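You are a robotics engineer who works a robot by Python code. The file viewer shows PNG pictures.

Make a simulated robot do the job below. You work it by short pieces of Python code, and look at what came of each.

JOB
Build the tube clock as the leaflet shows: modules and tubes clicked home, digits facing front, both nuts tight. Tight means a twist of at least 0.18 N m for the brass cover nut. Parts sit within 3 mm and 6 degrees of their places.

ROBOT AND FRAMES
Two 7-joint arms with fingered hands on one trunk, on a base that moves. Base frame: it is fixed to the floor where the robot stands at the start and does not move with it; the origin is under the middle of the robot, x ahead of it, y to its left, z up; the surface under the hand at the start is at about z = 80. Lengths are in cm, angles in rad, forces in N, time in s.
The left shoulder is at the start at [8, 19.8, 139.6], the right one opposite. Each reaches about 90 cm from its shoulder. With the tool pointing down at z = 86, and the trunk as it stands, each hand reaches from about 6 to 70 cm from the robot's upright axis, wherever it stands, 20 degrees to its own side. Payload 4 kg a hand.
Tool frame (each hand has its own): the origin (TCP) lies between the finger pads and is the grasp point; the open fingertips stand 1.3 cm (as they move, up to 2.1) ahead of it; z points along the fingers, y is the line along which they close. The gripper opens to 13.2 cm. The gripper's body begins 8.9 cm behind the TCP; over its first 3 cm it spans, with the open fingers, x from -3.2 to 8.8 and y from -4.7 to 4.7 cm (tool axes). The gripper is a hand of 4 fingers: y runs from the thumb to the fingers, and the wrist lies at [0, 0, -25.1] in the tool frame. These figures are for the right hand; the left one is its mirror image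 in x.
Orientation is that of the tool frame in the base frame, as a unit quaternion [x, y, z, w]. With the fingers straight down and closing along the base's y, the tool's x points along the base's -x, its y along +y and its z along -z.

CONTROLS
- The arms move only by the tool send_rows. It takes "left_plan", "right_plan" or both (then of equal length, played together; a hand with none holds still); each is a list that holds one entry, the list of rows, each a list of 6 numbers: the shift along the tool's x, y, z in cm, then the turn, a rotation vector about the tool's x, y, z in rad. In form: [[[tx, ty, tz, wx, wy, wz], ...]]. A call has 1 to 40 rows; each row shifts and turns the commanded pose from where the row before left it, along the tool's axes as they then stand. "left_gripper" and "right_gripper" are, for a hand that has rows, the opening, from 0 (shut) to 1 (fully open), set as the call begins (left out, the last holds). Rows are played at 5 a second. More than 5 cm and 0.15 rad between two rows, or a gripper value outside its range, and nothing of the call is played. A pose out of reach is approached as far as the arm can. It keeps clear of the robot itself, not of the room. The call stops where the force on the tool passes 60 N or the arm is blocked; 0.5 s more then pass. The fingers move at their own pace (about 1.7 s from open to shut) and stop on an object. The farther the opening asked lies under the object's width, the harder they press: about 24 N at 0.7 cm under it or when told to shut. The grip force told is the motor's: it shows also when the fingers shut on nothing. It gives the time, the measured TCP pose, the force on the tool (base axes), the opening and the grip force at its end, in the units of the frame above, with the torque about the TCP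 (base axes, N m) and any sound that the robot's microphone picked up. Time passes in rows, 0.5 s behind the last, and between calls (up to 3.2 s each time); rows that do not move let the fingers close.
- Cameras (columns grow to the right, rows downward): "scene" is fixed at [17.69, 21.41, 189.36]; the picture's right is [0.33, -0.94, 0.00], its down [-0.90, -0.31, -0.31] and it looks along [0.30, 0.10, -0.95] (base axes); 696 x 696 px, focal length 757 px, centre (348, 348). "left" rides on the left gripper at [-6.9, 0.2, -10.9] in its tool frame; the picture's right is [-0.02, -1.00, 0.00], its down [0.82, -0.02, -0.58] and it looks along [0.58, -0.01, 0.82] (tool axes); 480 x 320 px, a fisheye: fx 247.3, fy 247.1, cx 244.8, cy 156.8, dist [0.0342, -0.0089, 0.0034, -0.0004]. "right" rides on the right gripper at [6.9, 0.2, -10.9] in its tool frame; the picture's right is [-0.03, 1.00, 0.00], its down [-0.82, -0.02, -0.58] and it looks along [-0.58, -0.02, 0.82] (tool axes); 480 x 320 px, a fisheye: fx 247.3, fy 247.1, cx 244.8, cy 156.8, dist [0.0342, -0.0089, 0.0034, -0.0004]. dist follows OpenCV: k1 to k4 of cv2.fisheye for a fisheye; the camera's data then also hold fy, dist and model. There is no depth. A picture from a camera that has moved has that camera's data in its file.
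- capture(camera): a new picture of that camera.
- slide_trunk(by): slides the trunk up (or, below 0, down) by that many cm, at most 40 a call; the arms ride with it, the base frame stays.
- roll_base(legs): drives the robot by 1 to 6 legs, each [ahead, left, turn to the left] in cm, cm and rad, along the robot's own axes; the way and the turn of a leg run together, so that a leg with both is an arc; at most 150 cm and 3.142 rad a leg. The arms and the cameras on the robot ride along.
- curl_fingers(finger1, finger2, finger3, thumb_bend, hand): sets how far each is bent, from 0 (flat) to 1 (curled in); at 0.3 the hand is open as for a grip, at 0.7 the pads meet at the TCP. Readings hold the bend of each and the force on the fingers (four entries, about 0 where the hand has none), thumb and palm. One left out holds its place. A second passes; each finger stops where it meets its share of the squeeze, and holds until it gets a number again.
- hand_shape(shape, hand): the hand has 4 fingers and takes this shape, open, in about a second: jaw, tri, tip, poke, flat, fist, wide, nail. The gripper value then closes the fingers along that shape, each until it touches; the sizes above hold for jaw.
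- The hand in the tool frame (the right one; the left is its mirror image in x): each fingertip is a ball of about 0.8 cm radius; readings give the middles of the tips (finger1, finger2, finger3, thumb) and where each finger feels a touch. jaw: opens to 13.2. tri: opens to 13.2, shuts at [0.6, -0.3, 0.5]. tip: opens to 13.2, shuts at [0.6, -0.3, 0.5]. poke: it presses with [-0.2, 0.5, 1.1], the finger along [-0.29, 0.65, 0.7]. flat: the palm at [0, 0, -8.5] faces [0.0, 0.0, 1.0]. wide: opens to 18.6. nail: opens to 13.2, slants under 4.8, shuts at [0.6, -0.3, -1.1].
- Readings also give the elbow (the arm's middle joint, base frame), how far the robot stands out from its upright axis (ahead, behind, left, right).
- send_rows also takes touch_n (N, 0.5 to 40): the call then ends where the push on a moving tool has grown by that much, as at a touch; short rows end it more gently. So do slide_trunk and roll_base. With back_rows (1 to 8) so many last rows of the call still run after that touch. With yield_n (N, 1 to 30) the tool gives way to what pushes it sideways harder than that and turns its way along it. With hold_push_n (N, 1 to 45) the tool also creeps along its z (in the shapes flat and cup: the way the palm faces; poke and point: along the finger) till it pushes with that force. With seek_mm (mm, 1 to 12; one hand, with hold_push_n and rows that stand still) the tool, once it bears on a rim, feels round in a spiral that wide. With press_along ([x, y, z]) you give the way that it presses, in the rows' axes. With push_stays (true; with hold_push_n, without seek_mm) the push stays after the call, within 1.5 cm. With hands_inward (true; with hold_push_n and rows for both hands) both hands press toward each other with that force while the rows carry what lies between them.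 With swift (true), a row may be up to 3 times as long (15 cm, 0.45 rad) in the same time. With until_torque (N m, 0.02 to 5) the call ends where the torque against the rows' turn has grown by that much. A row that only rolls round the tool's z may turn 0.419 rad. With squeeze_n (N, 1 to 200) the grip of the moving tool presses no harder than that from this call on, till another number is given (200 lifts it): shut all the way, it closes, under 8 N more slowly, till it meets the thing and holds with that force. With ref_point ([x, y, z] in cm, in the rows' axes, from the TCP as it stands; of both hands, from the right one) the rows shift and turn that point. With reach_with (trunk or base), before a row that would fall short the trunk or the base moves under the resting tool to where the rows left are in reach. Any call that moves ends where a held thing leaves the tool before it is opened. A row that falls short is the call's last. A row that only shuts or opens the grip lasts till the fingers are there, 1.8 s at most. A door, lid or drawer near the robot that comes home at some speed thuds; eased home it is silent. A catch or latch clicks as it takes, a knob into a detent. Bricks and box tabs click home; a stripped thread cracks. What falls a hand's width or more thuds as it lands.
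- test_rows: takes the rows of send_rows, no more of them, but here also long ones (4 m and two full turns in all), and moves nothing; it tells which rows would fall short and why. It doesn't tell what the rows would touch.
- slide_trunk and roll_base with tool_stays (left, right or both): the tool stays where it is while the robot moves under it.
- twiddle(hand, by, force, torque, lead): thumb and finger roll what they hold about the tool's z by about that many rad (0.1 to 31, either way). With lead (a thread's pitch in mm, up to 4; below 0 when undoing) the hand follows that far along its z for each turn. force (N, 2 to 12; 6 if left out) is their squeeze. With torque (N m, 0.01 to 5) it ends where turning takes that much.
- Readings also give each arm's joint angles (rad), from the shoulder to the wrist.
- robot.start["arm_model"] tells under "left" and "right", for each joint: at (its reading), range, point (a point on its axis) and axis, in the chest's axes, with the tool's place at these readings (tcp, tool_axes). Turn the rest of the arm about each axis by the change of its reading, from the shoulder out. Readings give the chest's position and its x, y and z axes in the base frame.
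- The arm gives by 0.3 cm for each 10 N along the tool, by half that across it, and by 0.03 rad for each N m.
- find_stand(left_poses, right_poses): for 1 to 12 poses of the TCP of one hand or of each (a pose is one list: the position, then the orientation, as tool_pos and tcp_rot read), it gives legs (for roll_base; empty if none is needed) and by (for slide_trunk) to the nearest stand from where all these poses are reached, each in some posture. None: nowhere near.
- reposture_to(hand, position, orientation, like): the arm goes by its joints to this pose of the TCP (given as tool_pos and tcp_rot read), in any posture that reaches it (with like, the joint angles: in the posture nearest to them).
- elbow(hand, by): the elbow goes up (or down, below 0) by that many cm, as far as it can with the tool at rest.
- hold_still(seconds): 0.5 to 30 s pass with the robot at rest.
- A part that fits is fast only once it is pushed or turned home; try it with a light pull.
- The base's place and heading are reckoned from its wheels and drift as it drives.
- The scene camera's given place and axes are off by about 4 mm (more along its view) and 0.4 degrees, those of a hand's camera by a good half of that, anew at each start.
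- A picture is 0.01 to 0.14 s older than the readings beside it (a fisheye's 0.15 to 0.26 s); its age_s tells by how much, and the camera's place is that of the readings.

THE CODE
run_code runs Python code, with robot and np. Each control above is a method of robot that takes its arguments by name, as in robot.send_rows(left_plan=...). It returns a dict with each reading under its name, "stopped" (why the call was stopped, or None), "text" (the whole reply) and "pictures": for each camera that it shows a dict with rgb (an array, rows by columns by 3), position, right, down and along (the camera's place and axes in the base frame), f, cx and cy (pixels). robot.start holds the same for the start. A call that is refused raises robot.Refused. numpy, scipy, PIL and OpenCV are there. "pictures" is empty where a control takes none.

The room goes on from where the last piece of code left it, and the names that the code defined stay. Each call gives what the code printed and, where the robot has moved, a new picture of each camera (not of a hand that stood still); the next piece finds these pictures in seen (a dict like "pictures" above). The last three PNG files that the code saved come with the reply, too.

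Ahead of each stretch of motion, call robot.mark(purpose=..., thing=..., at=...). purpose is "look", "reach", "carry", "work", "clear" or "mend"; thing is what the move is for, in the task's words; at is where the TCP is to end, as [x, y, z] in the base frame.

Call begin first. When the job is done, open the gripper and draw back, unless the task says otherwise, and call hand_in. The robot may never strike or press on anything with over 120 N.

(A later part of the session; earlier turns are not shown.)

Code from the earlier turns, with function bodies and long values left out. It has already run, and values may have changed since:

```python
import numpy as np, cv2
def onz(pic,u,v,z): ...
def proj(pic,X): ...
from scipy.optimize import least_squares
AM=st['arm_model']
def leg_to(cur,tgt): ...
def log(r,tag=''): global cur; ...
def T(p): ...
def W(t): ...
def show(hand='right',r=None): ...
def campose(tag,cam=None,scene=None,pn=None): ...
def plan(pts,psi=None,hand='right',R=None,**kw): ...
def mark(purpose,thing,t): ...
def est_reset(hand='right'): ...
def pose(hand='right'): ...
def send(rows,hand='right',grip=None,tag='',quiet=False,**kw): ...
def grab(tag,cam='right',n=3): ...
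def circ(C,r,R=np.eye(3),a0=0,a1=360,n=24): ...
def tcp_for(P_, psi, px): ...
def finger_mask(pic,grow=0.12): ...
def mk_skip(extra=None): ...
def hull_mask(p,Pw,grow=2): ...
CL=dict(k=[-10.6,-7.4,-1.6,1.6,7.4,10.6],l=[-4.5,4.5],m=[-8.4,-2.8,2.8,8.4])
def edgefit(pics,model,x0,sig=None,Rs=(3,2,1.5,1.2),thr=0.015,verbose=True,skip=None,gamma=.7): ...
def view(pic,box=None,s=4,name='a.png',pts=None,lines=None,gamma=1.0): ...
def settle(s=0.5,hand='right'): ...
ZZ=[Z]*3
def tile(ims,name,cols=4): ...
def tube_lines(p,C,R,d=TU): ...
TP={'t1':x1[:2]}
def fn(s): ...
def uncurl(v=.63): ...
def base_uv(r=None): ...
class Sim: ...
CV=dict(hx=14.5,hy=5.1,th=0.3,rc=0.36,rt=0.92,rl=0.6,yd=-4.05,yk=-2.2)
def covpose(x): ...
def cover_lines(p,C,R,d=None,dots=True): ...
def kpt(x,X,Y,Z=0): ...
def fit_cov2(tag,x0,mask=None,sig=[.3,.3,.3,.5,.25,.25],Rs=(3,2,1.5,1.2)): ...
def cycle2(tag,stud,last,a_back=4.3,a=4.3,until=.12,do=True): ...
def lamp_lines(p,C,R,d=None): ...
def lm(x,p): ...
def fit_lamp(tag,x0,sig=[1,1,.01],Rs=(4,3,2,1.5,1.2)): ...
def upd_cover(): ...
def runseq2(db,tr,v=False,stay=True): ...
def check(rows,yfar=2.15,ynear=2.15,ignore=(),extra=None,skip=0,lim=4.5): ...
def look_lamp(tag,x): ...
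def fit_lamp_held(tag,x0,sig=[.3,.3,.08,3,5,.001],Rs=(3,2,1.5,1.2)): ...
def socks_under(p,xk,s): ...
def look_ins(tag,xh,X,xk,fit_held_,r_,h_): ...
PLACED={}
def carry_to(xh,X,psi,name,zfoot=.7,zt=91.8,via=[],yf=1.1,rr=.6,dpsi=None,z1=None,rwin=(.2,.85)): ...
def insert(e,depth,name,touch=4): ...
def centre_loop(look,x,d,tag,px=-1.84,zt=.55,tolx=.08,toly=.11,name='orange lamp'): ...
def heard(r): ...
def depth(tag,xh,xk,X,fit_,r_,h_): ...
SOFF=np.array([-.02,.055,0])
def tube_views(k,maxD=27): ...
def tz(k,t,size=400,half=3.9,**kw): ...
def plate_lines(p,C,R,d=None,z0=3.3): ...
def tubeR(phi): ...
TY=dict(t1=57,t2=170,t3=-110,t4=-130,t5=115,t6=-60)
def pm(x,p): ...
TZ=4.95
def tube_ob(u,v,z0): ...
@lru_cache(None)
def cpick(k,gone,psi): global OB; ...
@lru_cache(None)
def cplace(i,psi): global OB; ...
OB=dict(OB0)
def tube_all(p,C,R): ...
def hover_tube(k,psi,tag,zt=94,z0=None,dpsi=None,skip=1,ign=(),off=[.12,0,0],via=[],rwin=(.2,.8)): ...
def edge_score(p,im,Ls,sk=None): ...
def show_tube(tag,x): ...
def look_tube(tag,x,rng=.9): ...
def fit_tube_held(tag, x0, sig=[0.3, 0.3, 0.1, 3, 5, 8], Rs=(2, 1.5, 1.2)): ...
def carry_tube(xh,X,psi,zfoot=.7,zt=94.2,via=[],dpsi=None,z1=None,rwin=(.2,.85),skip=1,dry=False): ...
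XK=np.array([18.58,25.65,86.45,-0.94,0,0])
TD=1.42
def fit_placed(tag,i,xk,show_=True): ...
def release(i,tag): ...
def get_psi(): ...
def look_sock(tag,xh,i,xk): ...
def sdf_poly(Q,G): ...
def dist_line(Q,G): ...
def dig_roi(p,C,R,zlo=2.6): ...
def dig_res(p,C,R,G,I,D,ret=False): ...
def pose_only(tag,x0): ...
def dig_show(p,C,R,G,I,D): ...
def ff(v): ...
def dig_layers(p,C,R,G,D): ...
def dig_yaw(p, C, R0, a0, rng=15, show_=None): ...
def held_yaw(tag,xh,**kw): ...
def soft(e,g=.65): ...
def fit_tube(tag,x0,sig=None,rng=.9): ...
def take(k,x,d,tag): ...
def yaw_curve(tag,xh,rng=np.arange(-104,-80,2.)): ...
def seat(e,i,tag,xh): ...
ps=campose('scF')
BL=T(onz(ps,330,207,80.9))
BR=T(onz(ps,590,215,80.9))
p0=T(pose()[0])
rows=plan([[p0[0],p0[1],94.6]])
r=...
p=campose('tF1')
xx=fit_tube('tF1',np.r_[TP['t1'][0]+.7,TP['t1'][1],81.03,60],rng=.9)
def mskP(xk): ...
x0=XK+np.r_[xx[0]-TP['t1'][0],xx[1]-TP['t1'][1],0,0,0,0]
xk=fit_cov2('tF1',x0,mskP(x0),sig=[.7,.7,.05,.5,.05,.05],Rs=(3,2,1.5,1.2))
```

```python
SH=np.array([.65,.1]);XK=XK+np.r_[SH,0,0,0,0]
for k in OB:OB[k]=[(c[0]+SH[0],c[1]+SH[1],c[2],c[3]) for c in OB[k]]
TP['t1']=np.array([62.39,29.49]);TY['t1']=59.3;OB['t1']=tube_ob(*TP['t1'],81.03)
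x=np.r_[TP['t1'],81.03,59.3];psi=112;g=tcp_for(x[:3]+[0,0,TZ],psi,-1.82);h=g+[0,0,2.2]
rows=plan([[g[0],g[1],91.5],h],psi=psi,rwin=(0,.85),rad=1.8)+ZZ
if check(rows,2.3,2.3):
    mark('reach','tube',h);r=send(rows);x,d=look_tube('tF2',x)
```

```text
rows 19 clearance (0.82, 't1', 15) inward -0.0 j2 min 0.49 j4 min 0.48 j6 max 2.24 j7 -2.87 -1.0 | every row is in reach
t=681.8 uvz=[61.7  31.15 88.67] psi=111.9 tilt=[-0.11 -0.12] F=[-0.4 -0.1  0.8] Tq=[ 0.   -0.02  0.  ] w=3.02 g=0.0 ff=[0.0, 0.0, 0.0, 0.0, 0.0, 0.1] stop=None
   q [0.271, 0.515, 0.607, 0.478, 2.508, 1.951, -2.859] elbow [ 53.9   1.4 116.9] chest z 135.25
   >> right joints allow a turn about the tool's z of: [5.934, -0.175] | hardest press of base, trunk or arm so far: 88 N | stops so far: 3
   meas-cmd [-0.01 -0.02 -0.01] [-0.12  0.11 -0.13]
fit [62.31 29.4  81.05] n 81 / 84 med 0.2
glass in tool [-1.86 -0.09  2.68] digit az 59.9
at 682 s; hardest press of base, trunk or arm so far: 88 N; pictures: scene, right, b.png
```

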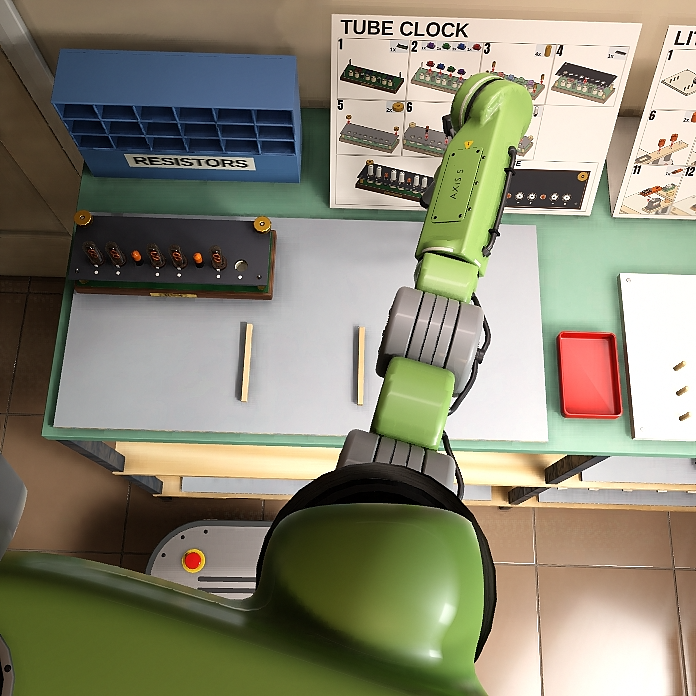

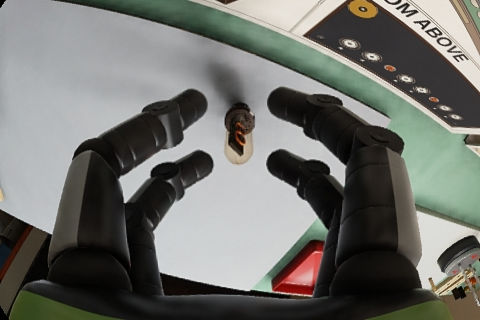

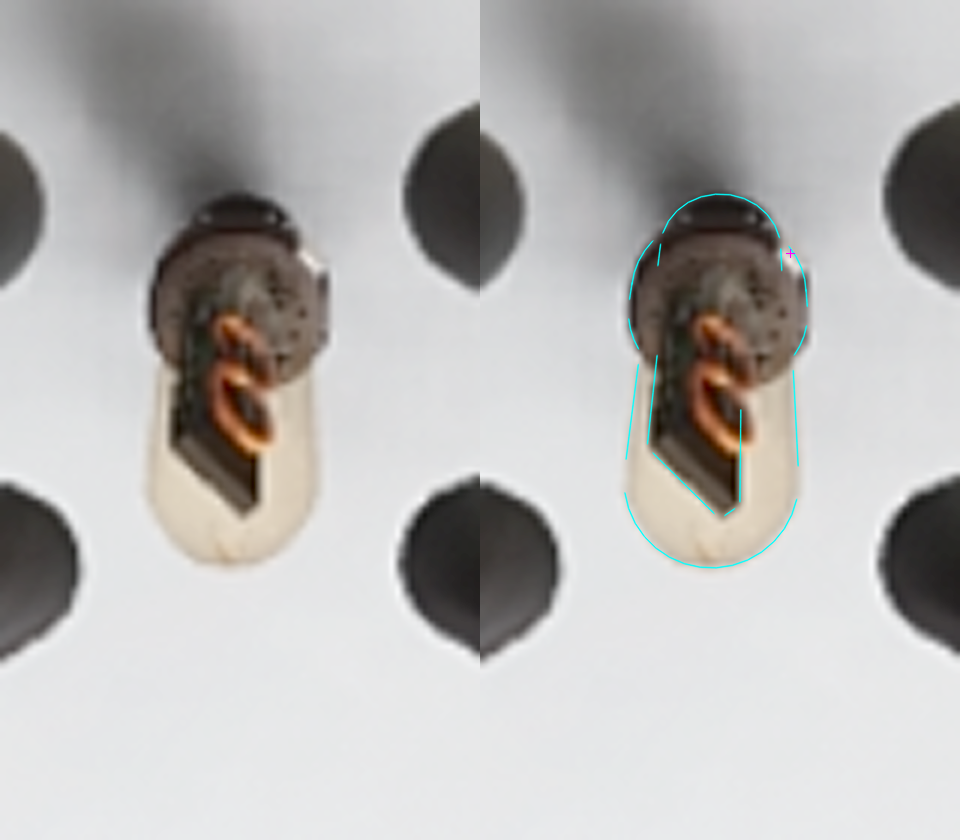

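```python
x,xh=take('t1',x,d,'tF3')
```

```text
fit [62.39 29.41 81.06] n 82 / 84 med 0.23
glass in tool [-1.87  0.06  0.49] digit az 59.8
True [-1.87  0.06  0.49]
pinch ff [0.1, 7.4, 7.4, 0.0, 0.0, 0.1] tips [[1.82, 1.76, 0.54], [-1.73, 1.41, 0.21], [-1.83, -1.44, 0.24], [1.78, -1.72, 0.48]] touch [None, [-1.96, 0.93, 0.13], [-1.81, -0.96, 0.26], None] F [ 0.1  0.5 -0.7] None
before [ -1.86   0.07   5.44   0.     0.   -52.08]
tF3h [-1.93  0.08  5.39 -0.82 -0.61] [  0.02  -0.02 -54.51]
at 684 s; hardest press of base, trunk or arm so far: 88 N; pictures: scene, right, a.png, b.png
```

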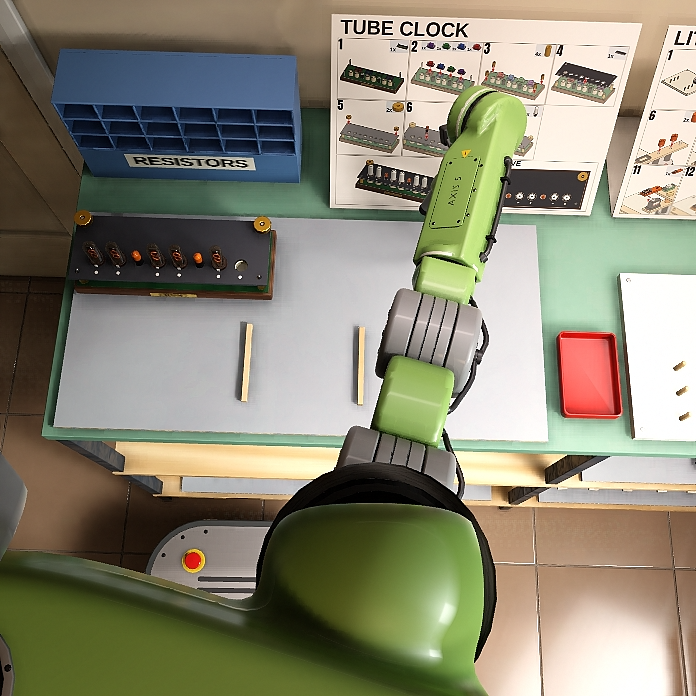

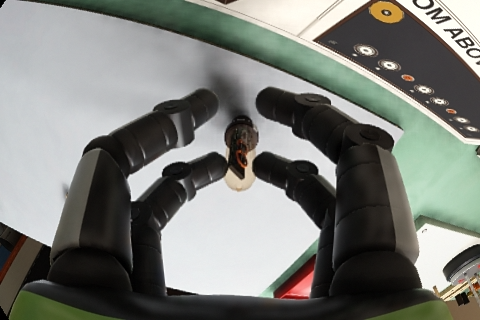

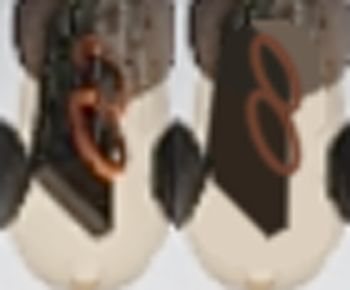

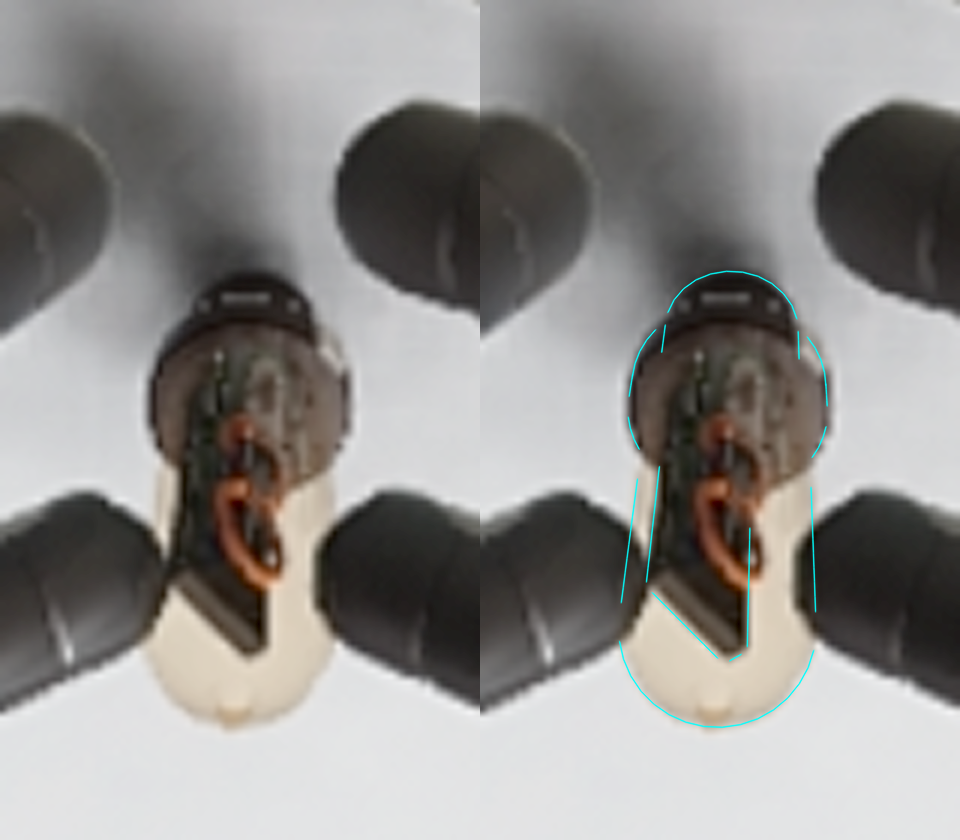

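```python
x2,_=fit_tube_held('tF3h',xh);xh[5]=(xh[5]+x2[5])/2;xh[2]=5.41;psi=-90+XK[3]-xh[5];print(xh.round(2),psi)
ok=carry_tube(xh,CL['k'][5],psi,zt=94.0,rwin=(.08,.82),zfoot=.8)
if ok:xk,e=look_sock('tF4',xh,5,XK)
```

```text
fit [ -1.91   0.09   5.33  -0.69  -0.1  -55.42] n 89 / 150 med 0.23
[ -1.93   0.08   5.41  -0.82  -0.61 -54.96] -35.97620169400568
rows 29 clearance (0.57, 'cover', 25) inward -0.0 j2 min 0.17 j4 min 0.48 j6 max 2.62 j7 -2.85 -0.07 | every row is in reach
t=690.7 uvz=[31.34 22.19 92.41] psi=-35.7 tilt=[-0.29  0.15] F=[-1.  -0.7 -0.8] Tq=[-0.03  0.03  0.  ] w=1.84 g=7.4 ff=[0.0, 7.4, 7.3, 0.0, 0.1, 0.0] stop=None
   q [-0.333, 0.192, 0.586, 1.185, 2.112, 2.562, -0.073] elbow [ 41.4  -5.9 109.2] chest z 135.32
   >> right joints allow a turn about the tool's z of: [3.142, -3.142] | hardest press of base, trunk or arm so far: 88 N | stops so far: 3
   meas-cmd [-0.06 -0.11 -0.25] [0.15 0.29 0.25]
fit [ -1.93   0.07   5.39  -0.58  -0.42 -54.6 ] n 75 / 150 med 0.24
fit [19.3  25.84 86.61 -0.98 -0.03  0.03] n 63 / 386 med 0.1
foot - hole [-0.1  -0.11  0.57] lean [0.1 1. ] in-hand change [ 0.   -0.01 -0.02  0.24  0.18  0.36] digit off 0.1
at 691 s; hardest press of base, trunk or arm so far: 88 N; pictures: scene, right, a.png, b.png
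```

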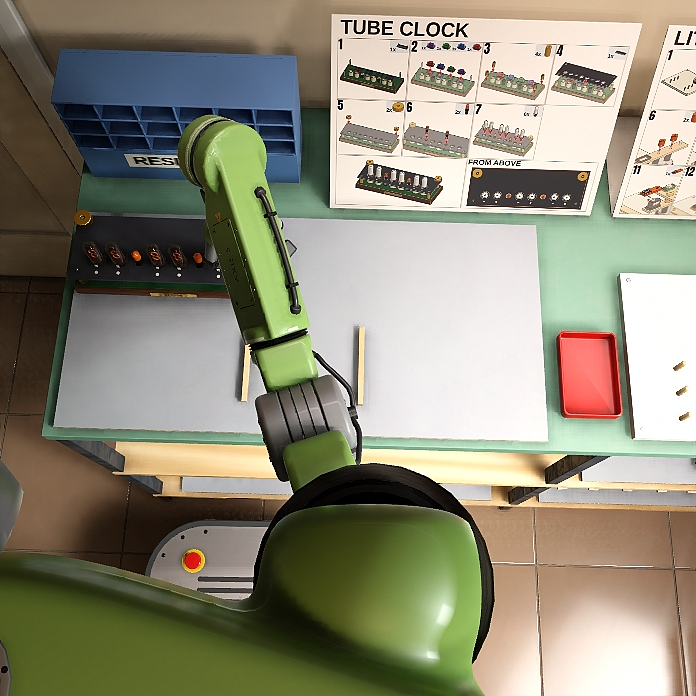

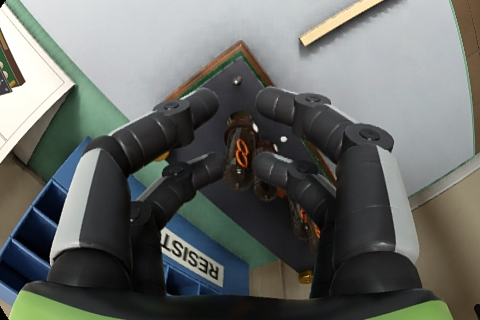

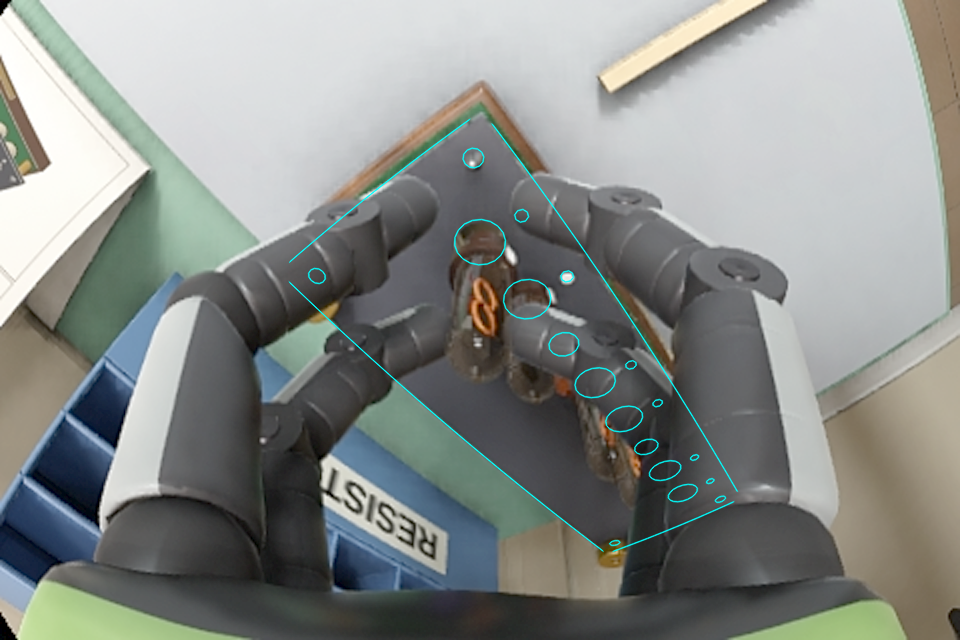

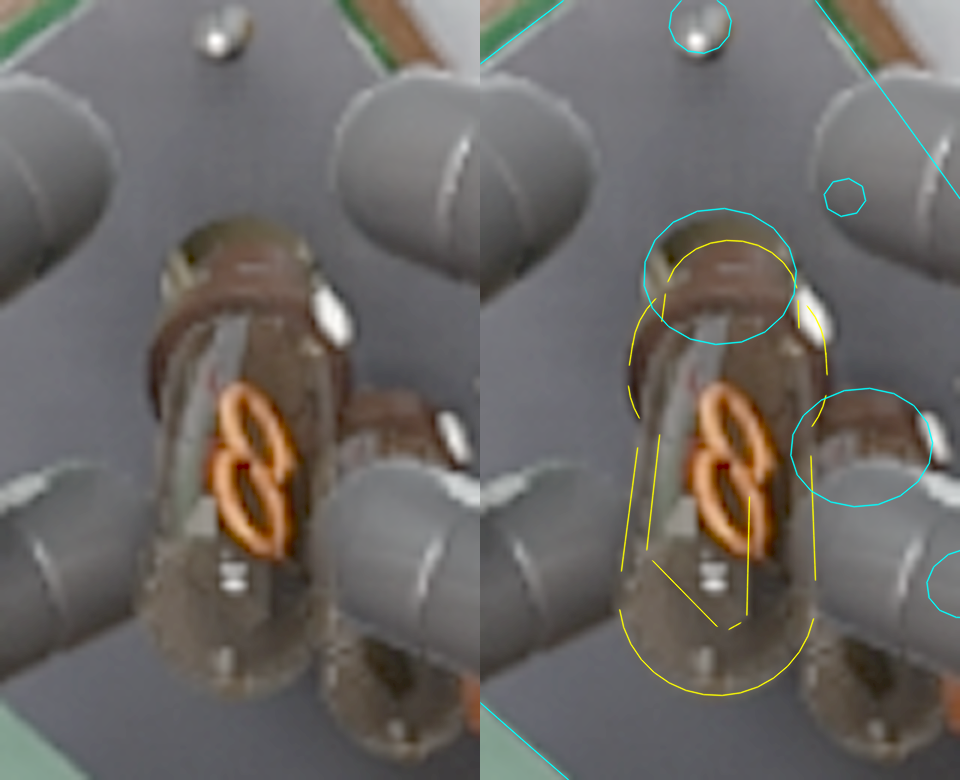

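```python
XK=np.r_[xk[:2],86.48,xk[3],0,0]
sn,f=seat(soft(e+[.04,-.025,.06],.75),5,'tF5',xh)
```

```text
t=693.9 uvz=[31.26 22.54 90.43] psi=-35.7 tilt=[-0.29  0.15] F=[-1.1 -0.7  1.2] Tq=[-0.    0.03  0.02] w=1.84 g=8.8 ff=[0.0, 8.9, 8.2, 0.0, 0.0, 0.1] stop=stopped in row 13 (right hand): the force on the tool changed by as much as was asked; the commanded pose now lies on the row's line, as far along as the tool got
   q [-0.333, 0.22, 0.503, 1.194, 2.19, 2.461, 0.005] elbow [ 41.3  -6.3 108.9] chest z 135.32
   >> right joints allow a turn about the tool's z of: [2.967, -3.142] | heard: snap | hardest press of base, trunk or arm so far: 88 N | stops so far: 3 | stopped in row 13 (right hand): the force on the tool changed by as much as was asked; the commanded pose now lies on the row's line, as far along as the tool got
foot below cover top 1.53 [[1.82, 1.76, 0.54], [-1.73, 1.41, 0.21], [-1.83, -1.44, 0.24], [1.78, -1.72, 0.48]]
t=694.9 uvz=[31.14 22.51 90.34] psi=-35.7 tilt=[-0.51  0.44] F=[-1.5 -1.6  7.2] Tq=[0.04 0.15 0.07] w=1.84 g=9.4 ff=[0.1, 10.7, 8.2, 0.1, 0.1, 0.1] stop=None
   q [-0.333, 0.223, 0.494, 1.196, 2.204, 2.445, 0.014] elbow [ 41.3  -6.1 108.8] chest z 135.27
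   >> right joints allow a turn about the tool's z of: [2.967, -3.142] | hardest press of base, trunk or arm so far: 88 N | stops so far: 3
pull [-3.3  1.3 -5.4] z [31.19 22.51 90.66] [0.1, 7.0, 6.5, 0.1, 0.1, 0.0] []
fit [19.29 25.83 86.61 -0.99 -0.   -0.02] n 44 / 386 med 0.08
foot-hole [-0.29  0.15 -1.36]
at 696 s; hardest press of base, trunk or arm so far: 88 N; pictures: scene, right, b.png
```

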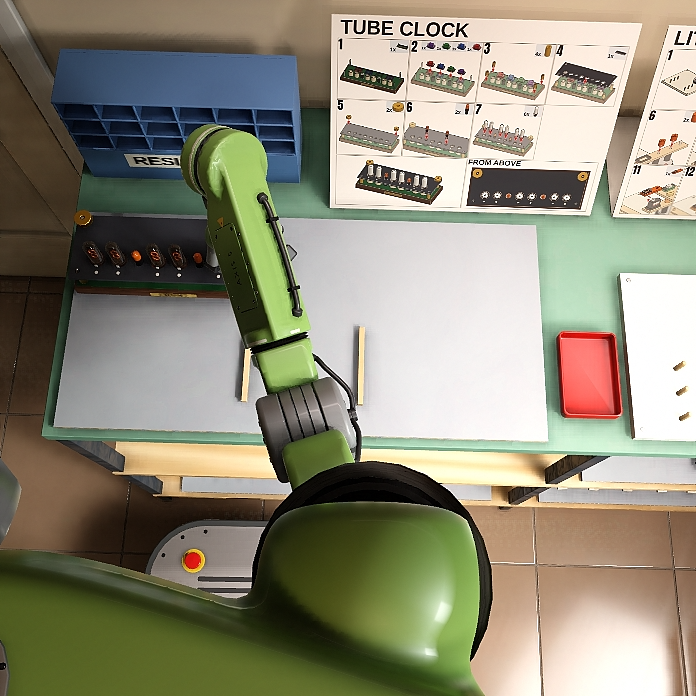

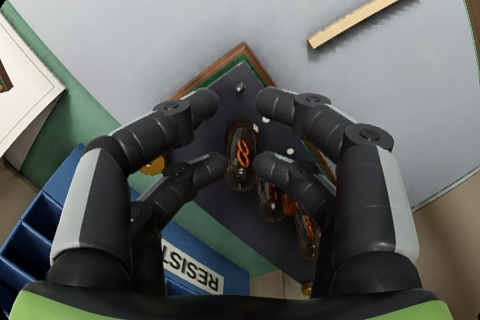

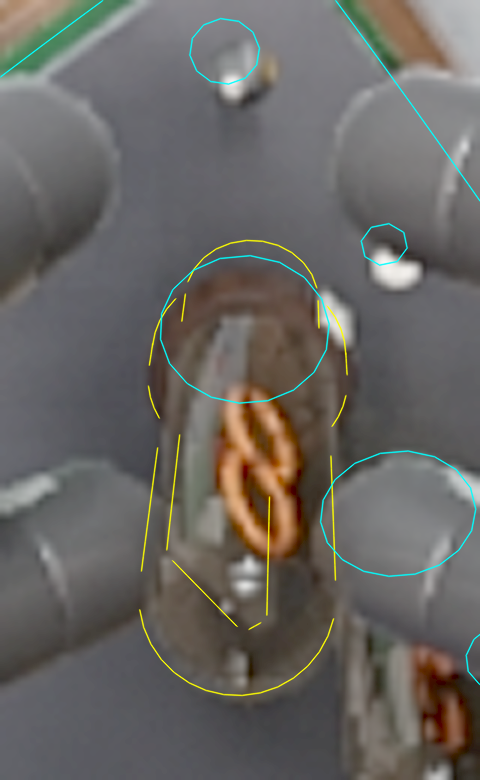

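```python
mark('clear','tube',T(pose()[0]));uncurl(.615);est_reset()
c=kpt(XK,CL['k'][5],-2.21,0);OB['T5']=tube_ob(c[0],c[1],c[2]-TD);PLACED['T5']=(CL['k'][5],1.15,5.6)
grab('tF6');xk=fit_cov2('tF6',XK,mskP(XK),Rs=(6,4,3,2,1.5,1.2));fit_placed('tF6',5,xk)
p0=T(pose()[0]);rows=plan([[p0[0],p0[1],95.0]]);print(check(rows,2.3,2.3,skip=0))
S=Sim();S.go([[p0[0],p0[1],95.0]],-36,'up');
import copy
for tg,ps_ in(([38,13,99],-45),([42,14,99],-40),([36,11,99],-55)):
    S2=copy.deepcopy(S);S2.go([tg],ps_,'back')
```

```text
open [[1.78, 2.18, 0.48], [-1.79, 2.3, 0.43], [-1.83, -2.3, 0.45], [1.81, -2.29, 0.46]] [0.1, 0.1, 0.1, 0.0, 0.1, 0.0]
fit [19.22 25.77 86.68 -0.91 -0.05 -0.03] n 68 / 386 med 0.12
fit [ 29.77  23.45  85.28 -92.78] n 80 / 150 med 0.22
placed 5 digit off -1.9 pos off [0.01 0.01 0.01]
rows 4 clearance (0.44, 'T5', 0) inward -0.0 j2 min 0.19 j4 min 1.15 j6 max 2.66 j7 -0.15 -0.01 | every row is in reach
True
up       n 4 inw -0.0 j2  0.19 j3  0.52  0.67 j4 1.13 j5 2.18 j6 2.67 j7 -0.16 -0.01 [-0.33  0.19  0.67  1.13  2.02  2.67 -0.16]
back     n 7 inw  0.0 j2 -0.47 j3  0.67  1.39 j4 1.13 j5 2.02 j6 2.86 j7 -0.29 -0.16 [-0.25 -0.47  1.39  1.14  1.85  2.86 -0.26]
back     n 8 inw -0.0 j2 -0.46 j3  0.67  1.38 j4 1.13 j5 2.02 j6 2.86 j7 -0.46 -0.16 [-0.14 -0.46  1.38  1.14  1.85  2.86 -0.46]
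back     n 8 inw -0.0 j2 -0.54 j3  0.67  1.42 j4 1.13 j5 2.02 j6 2.86 j7 -0.22 -0.01 [-0.32 -0.54  1.42  1.18  1.85  2.86 -0.02]
at 697 s; hardest press of base, trunk or arm so far: 88 N; pictures: scene, right, a.png
```

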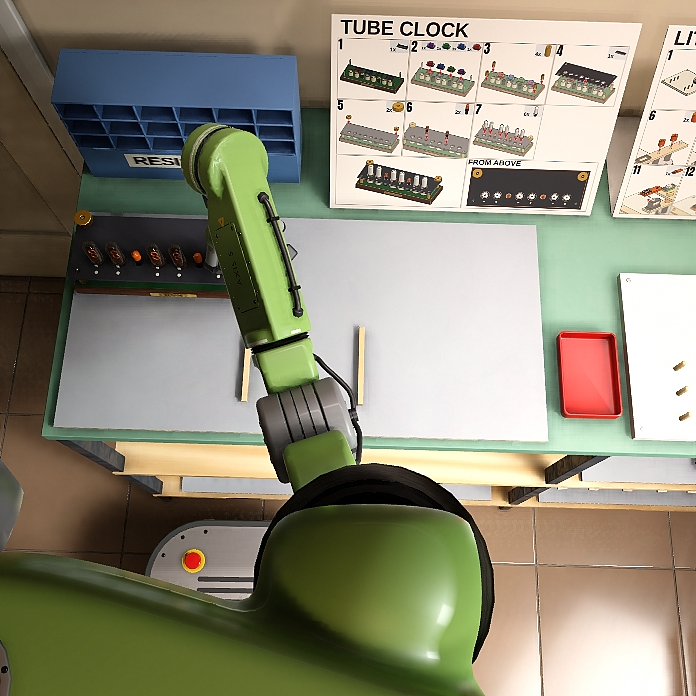

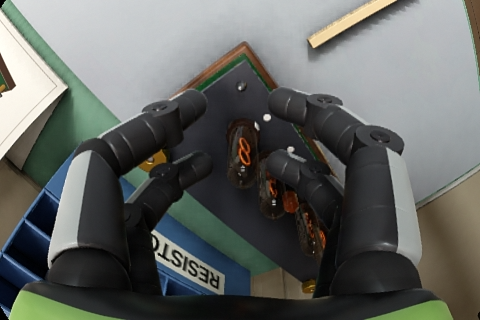

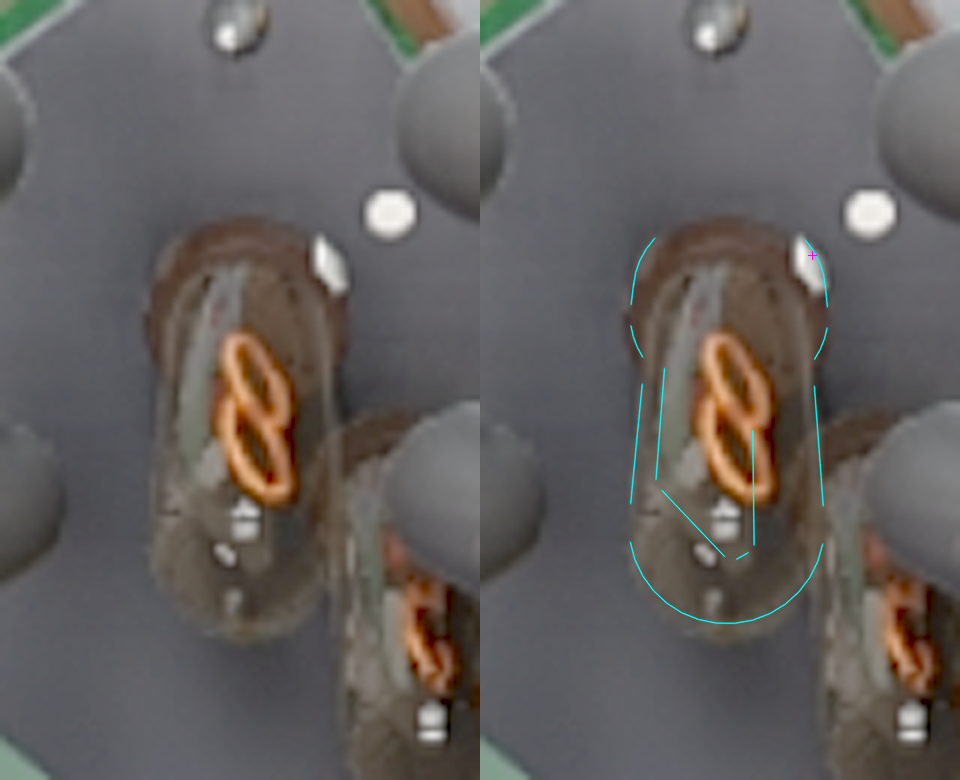

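```python
p0=T(pose()[0]);rows=plan([[p0[0],p0[1],95.2]])
assert check(rows,2.3,2.3)
mark('clear','tube',[p0[0],p0[1],95.2]);r=send(rows)
if not r['stopped']:
    tg=[46,18.5,97.5];rows=plan([tg],psi=-25,rwin=(.1,.9))+ZZ[:2]
    if check(rows,7.4,7.4):
        mark('clear','tube',tg);r=send(rows,grip=1.0)
        grab('tG0');grab('scG','scene');view(campose('tG0'),None,2,'a.png',gamma=.6);view(campose('scG'),(60,195,290,310),5,'b.png',gamma=.6)
```

```text
rows 4 clearance (0.44, 'T5', 0) inward -0.0 j2 min 0.18 j4 min 1.15 j6 max 2.67 j7 -0.16 -0.01 | every row is in reach
t=698.5 uvz=[31.12 22.49 95.  ] psi=-35.6 tilt=[-0.4   0.47] F=[ 0.1 -0.3 -0.1] Tq=[ 0.03 -0.01  0.  ] w=3.0 g=0.1 ff=[0.0, 0.1, 0.1, 0.0, 0.0, 0.0] stop=None
   q [-0.337, 0.18, 0.677, 1.152, 2.033, 2.658, -0.152] elbow [ 41.1  -5.4 110.6] chest z 135.26
   >> right joints allow a turn about the tool's z of: [3.316, -3.142] | hardest press of base, trunk or arm so far: 88 N | stops so far: 3
   meas-cmd [-0.26 -0.03 -0.2 ] [0. 0. 0.]
rows 10 clearance (5.36, 'T4', 0) inward 0.0 j2 min -0.22 j4 min 1.11 j6 max 2.79 j7 -0.77 -0.15 | every row is in reach
t=701.4 uvz=[45.99 18.59 97.43] psi=-25.1 tilt=[-0.11 -0.05] F=[1.  0.6 0.3] Tq=[ 0.    0.   -0.01] w=13.18 g=0.0 ff=[0.0, 0.1, 0.0, 0.1, 0.0, 0.0] stop=None
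   q [-0.023, -0.216, 1.161, 1.096, 1.916, 2.789, -0.768] elbow [ 46.7 -10.4 112.3] chest z 135.26
   >> right joints allow a turn about the tool's z of: [3.84, -2.618] | hardest press of base, trunk or arm so far: 88 N | stops so far: 3
   meas-cmd [-0.01  0.09 -0.07] [-0.05  0.11 -0.13]
at 701 s; hardest press of base, trunk or arm so far: 88 N; pictures: scene, right, a.png, b.png
```

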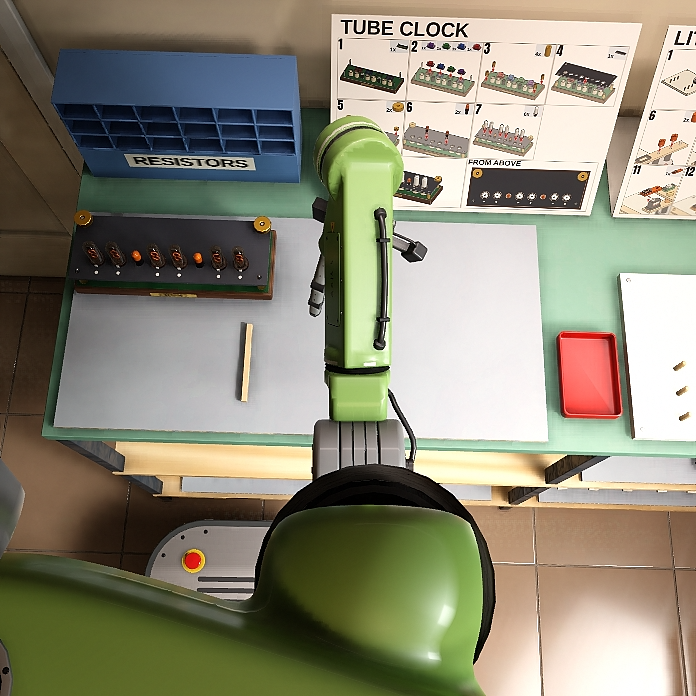

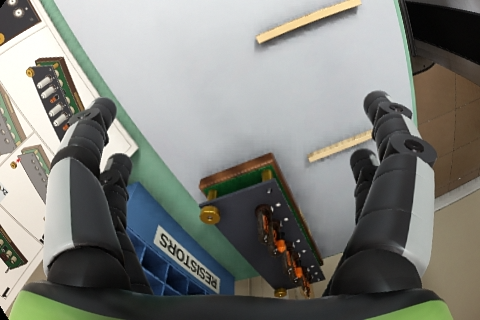

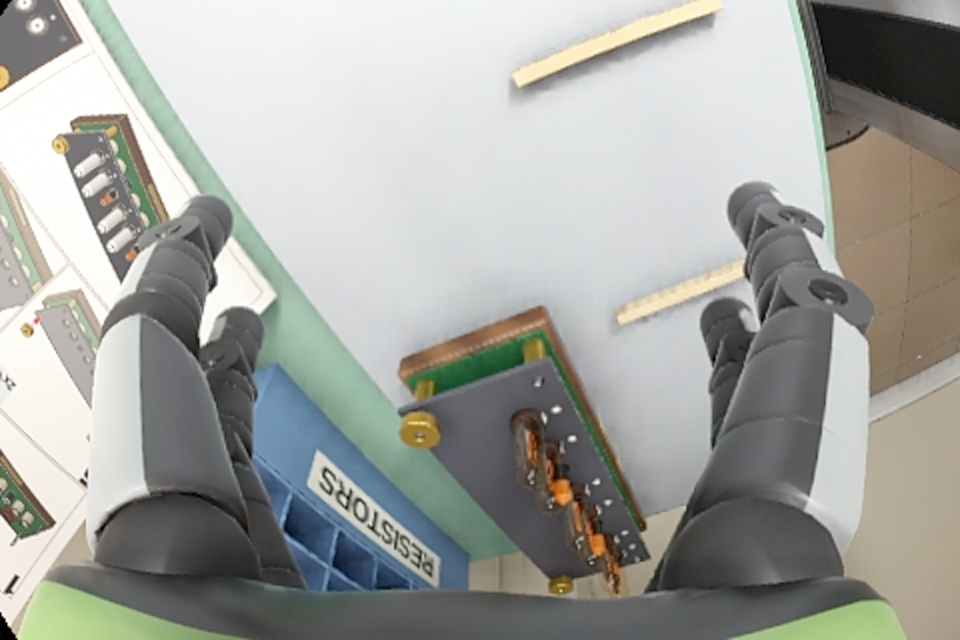

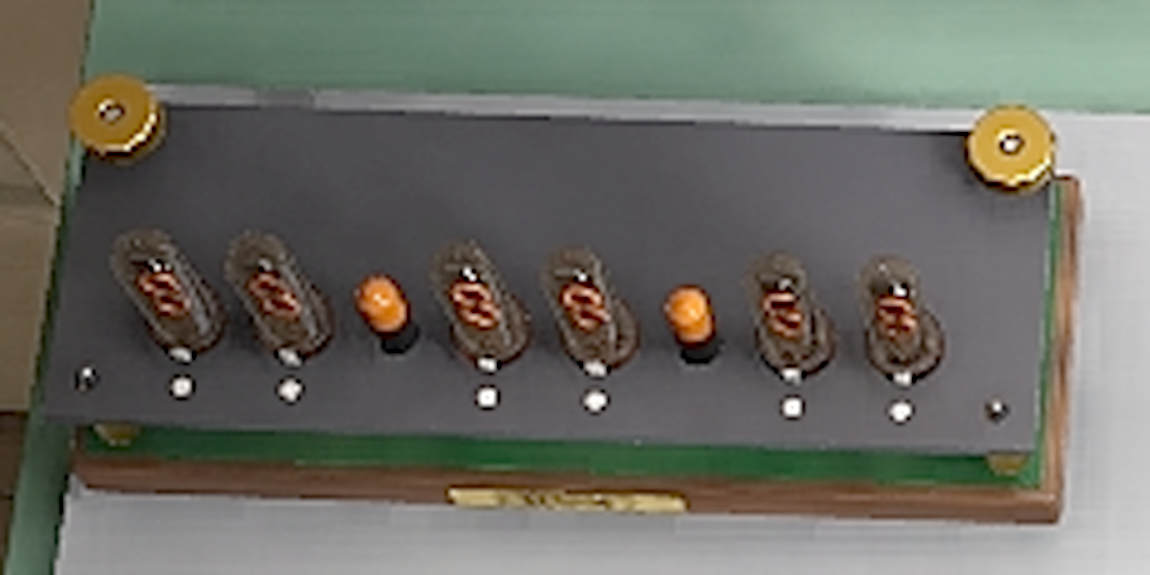

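```python
grab('scH','scene',n=6);ps=campose('scH');g=(ps['rgb'].astype(float).min(2)/255)**2.2
def cen(q,r=2.4):
    q=np.array(q,float)
    for _ in range(6):
        yy,xx=np.mgrid[int(q[1])-5:int(q[1])+6,int(q[0])-5:int(q[0])+6];w=np.clip(g[yy,xx]-.1,0,None)*(np.hypot(xx-q[0],yy-q[1])<r);q=np.array([(w*xx).sum(),(w*yy).sum()])/w.sum()
    return q
dots=[(182,387),(291,390),(488,398),(596,401),(793,408),(901,411)];mks=[(181,355),(290,357),(487,365),(595,368),(792,374),(902,379)]
cv=lambda t:(60+t[0]/5-.5,195+t[1]/5-.5)
Dp=np.array([T(onz(ps,*cen(cv(t)),86.48)) for t in dots]);Mp=np.array([T(onz(ps,*cen(cv(t)),86.48+.3)) for t in mks])
ax=(Dp[-1]-Dp[0])[:2];ax/=np.linalg.norm(ax);print('row direction',np.degrees(np.arctan2(ax[1],ax[0])).round(2))
print('mark turn, deg',np.degrees(np.arcsin(((Mp-Dp)[:,:2]@ax)/1.15)).round(1),'mark-dot gap',((Mp-Dp)[:,:2]@[-ax[1],ax[0]]).round(2))
a=robot.start['pictures']['scene']['rgb'];tile([a,ps['rgb']],'a.png',2)
view(campose('scF'),(330,10,645,220),4,'b.png')
```

```text
row direction -0.87
mark turn, deg [ 0.4 -2.4 -1.2 -1.5 -4.7  2.3] mark-dot gap [0.9  0.93 0.94 0.9  0.97 0.95]
at 701 s; hardest press of base, trunk or arm so far: 88 N; pictures: a.png, b.png
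```

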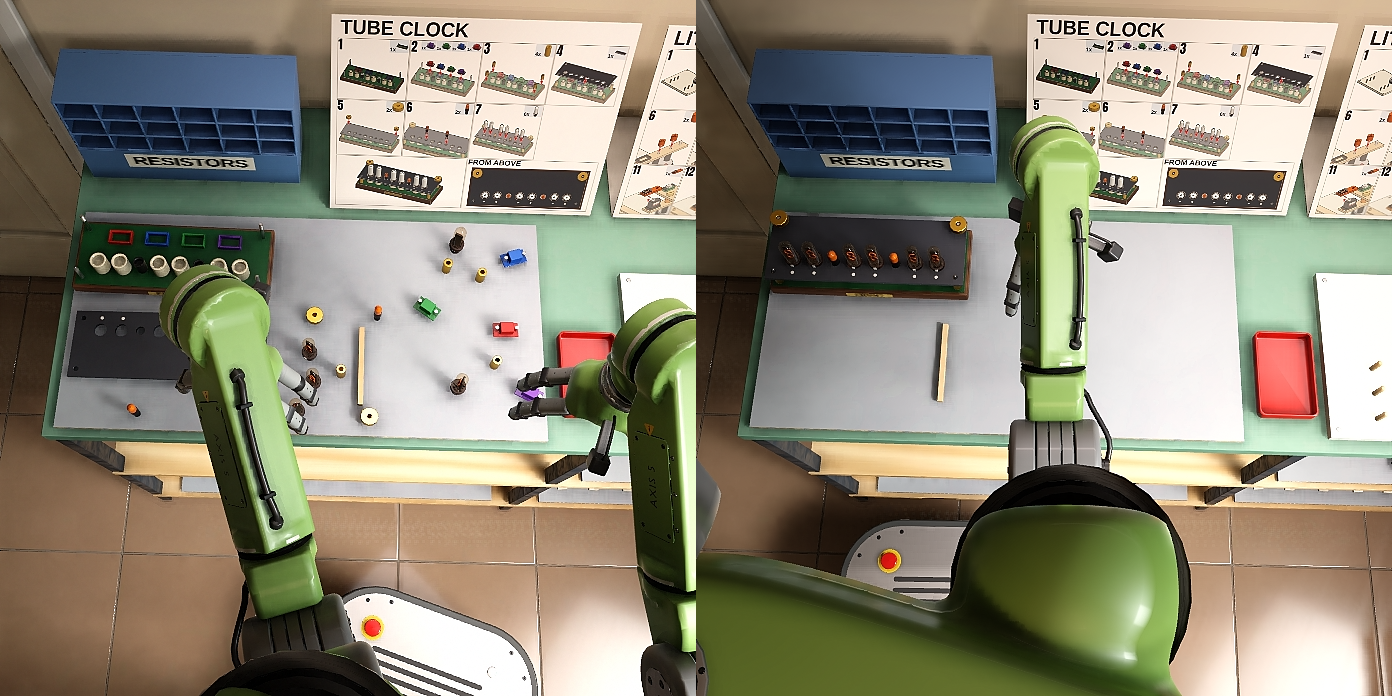

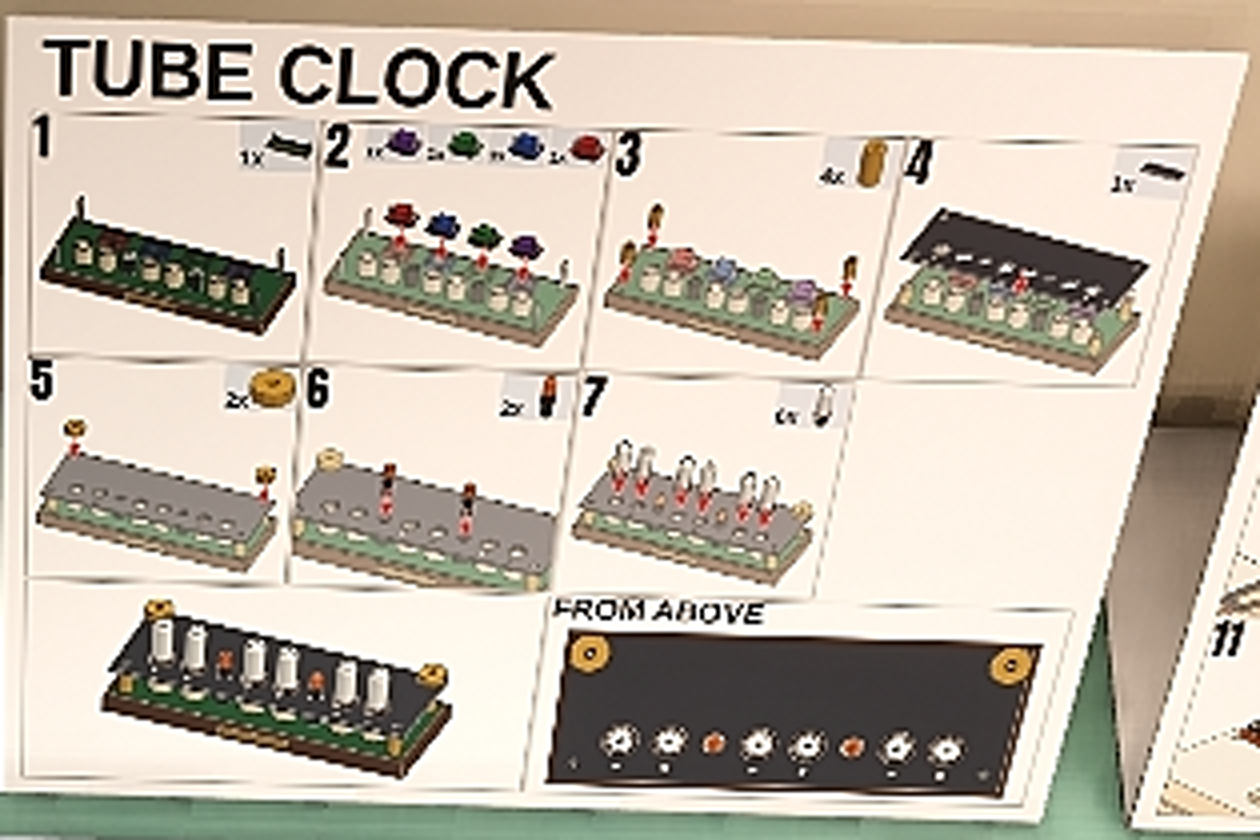

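```python
XO=np.array([18.58,25.65,86.45,-0.94,0,0]);obs=[]
def cen2(p,q,r):
    g=(p['rgb'].astype(float).min(2)/255)**2.2;q=np.array(q,float);k=int(r)+2
    for _ in range(5):
        yy,xx=np.mgrid[int(q[1])-k:int(q[1])+k+1,int(q[0])-k:int(q[0])+k+1];w=np.clip(g[yy,xx]-.13,0,None)*(np.hypot(xx-q[0],yy-q[1])<r)
        if w.sum()<.3:return None
        q=np.array([(w*xx).sum(),(w*yy).sum()])/w.sum()
    return q
for tag,last,x0 in[('tA4',0,XO),('tB4',1,XO),('tC4',2,XO),('tD4',3,XO),('tE2',3,XO),('tE3',4,XO),('tE4',4,XO),('tF4',4,XK),('tF6',5,XK),('tG0',5,XK)]:
    p=campose(tag);xk=fit_cov2(tag,x0,mskP(x0),Rs=(5,3,2,1.5,1.2));fm=finger_mask(p,.05)
    for i in range(last+1):
        Pm=W(kpt(xk,CL['k'][i]+SOFF[0],-2.21+SOFF[1]-1.15,.3));q0=proj(p,Pm);sc=p['f']/np.linalg.norm(Pm-p['position'])
        if sc<7.5 or q0[1]>285 or fm[int(q0[1]),int(q0[0])]:continue
        q=cen2(p,q0,.42*sc)
        if q is not None:obs.append((tag,i,p,xk,q,sc))
def rs(v):
    o=[]
    for tag,i,p,xk,q,sc in obs:
        a=np.radians(v[i]);o.append(proj(p,W(kpt(xk,CL['k'][i]+SOFF[0]+v[6]*np.sin(a),-2.21+SOFF[1]-v[6]*np.cos(a),v[7])))-q)
    ang_sc=np.array([0.4,-2.4,-1.2,-1.5,-4.7,2.3])
    return np.r_[np.concatenate(o),(v[:6]-ang_sc)/2.*.4]
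s=least_squares(rs,np.r_[np.zeros(6),1.15,.3],loss='soft_l1',f_scale=.5);print(s.x.round(2))
for o,r_ in zip(obs,s.fun[:-6].reshape(-1,2)):print(o[0],o[1],round(o[5],1),r_.round(2))
```

```text
fit [18.63 25.63 86.54 -0.92  0.02  0.05] n 52 / 386 med 0.11
fit [18.52 25.64 86.42 -0.83  0.01  0.1 ] n 50 / 386 med 0.12
fit [18.7  25.67 86.55 -0.87 -0.05  0.15] n 92 / 386 med 0.14
fit [18.59 25.63 86.54 -0.87 -0.02  0.14] n 97 / 386 med 0.12
fit [18.68 25.47 86.64 -0.73 -0.07  0.17] n 141 / 386 med 0.18
fit [18.62 25.67 86.48 -0.89 -0.06 -0.  ] n 92 / 386 med 0.18
fit [18.77 25.78 86.4  -1.01 -0.04  0.  ] n 108 / 386 med 0.14
fit [19.31 25.84 86.61 -1.   -0.04  0.02] n 63 / 386 med 0.11
fit [19.22 25.77 86.68 -0.91 -0.05 -0.03] n 68 / 386 med 0.13
fit [19.34 25.74 86.71 -0.99 -0.06  0.03] n 165 / 386 med 0.22
[ 1.78  0.33 -0.09 -0.7  -4.34  2.48  1.14  0.46]
tA4 0 14.8 [ 0.74 -0.28]
tB4 1 14.6 [-0.47  0.28]
tC4 0 10.9 [0.26 0.79]
tC4 2 14.7 [-0.04 -1.02]
tD4 2 13.1 [-0.53  0.66]
tD4 3 14.5 [-0.28  0.77]
tE2 2 10.4 [0.23 0.67]
tE3 4 14.7 [-0.57  0.75]
tE4 2 10.8 [-0.11  0.08]
tE4 3 12.0 [-0.13 -2.13]
tE4 4 14.5 [-0.67 -0.6 ]
tF4 4 12.6 [ 0.57 -0.61]
tF6 5 14.9 [ 0.74 -0.2 ]
tG0 5 7.9 [ 0.23 -0.88]
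at 701 s; hardest press of base, trunk or arm so far: 88 N; pictures: none, as the robot has not moved
```

```python
from scipy.ndimage import map_coordinates
ims=[]
for tag,i in[('tB3',1),('tB4',1),('tC3',2),('tC4',2),('tD3',3),('tD4',3),('tE3',4),('tE4',4)]:
    p=campose(tag);xk=edgefit([p],lambda x,pp:cover_lines(pp,*covpose(x)),XO,sig=[.3,.3,.3,.5,.25,.25],Rs=(5,3,2,1.5,1.2),skip=mk_skip(mskP(XO)),verbose=False)
    X=CL['k'][i];Pd=W(kpt(xk,X,CV['yd'],0));qd=cen2(p,proj(p,Pd),5.5);sh=qd-proj(p,Pd)
    s_=np.arange(-.8,.8,.01);g=p['rgb'].astype(float).min(2)
    prof=np.max([map_coordinates(g,(proj(p,np.array([W(kpt(xk,X+a,-2.21+SOFF[1]-rr,.3)) for a in s_]))+sh).T[::-1],order=1) for rr in np.arange(1.1,1.36,.03)],0)
    th=(np.percentile(prof,85)+np.percentile(prof,15))/2;j=np.nonzero(prof>th)[0];a,b=s_[j[0]],s_[j[-1]]
    print(tag,'tube',i+1,'ends',round(a,2),round(b,2),'mid deg',np.degrees((a+b)/2/1.15).round(1))
    q=qd.astype(int);ims.append(view(p,(q[0]-20,q[1]-12,q[0]+7,q[1]+14),12,None,gamma=.7))
tile(ims,'a.png',4)
```

```text
tB3 tube 2 ends -0.5 0.22 mid deg -7.0
tB4 tube 2 ends -0.46 0.21 mid deg -6.2
tC3 tube 3 ends -0.42 0.25 mid deg -4.2
tC4 tube 3 ends -0.45 0.23 mid deg -5.5
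tD3 tube 4 ends -0.47 0.24 mid deg -5.7
tD4 tube 4 ends -0.43 0.27 mid deg -4.0
tE3 tube 5 ends -0.46 0.24 mid deg -5.5
tE4 tube 5 ends -0.5 0.21 mid deg -7.2
at 701 s; hardest press of base, trunk or arm so far: 88 N; pictures: a.png
```

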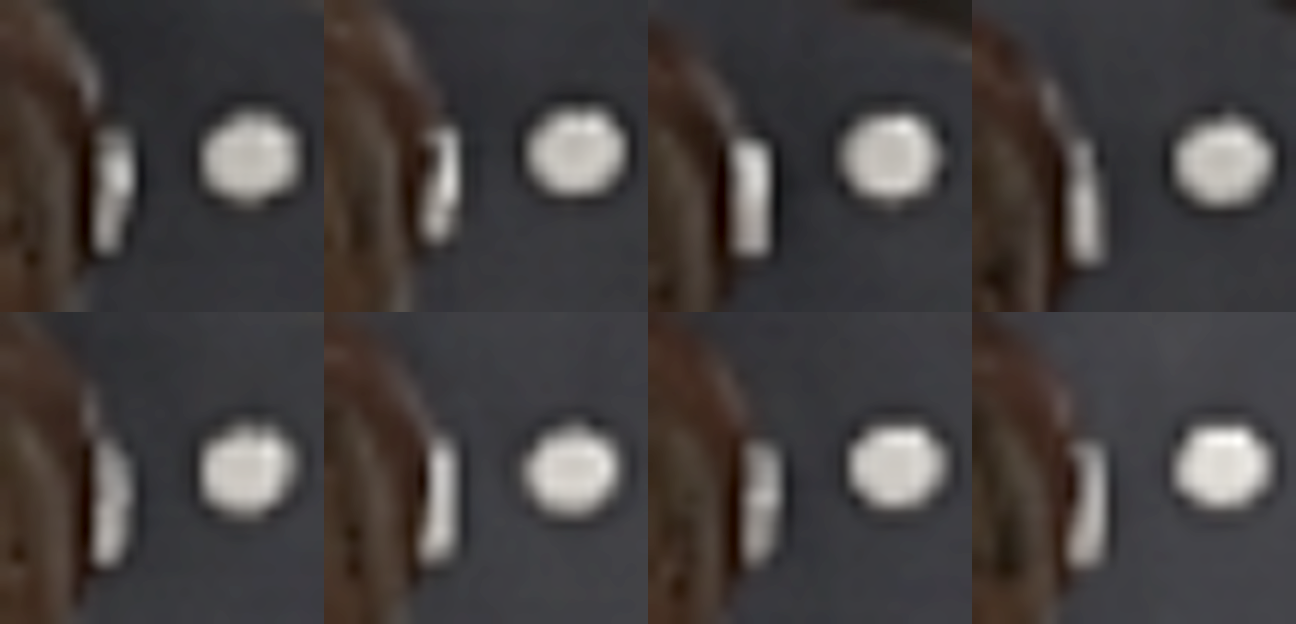

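Request:
hand_in()

```text
Handed in.
```

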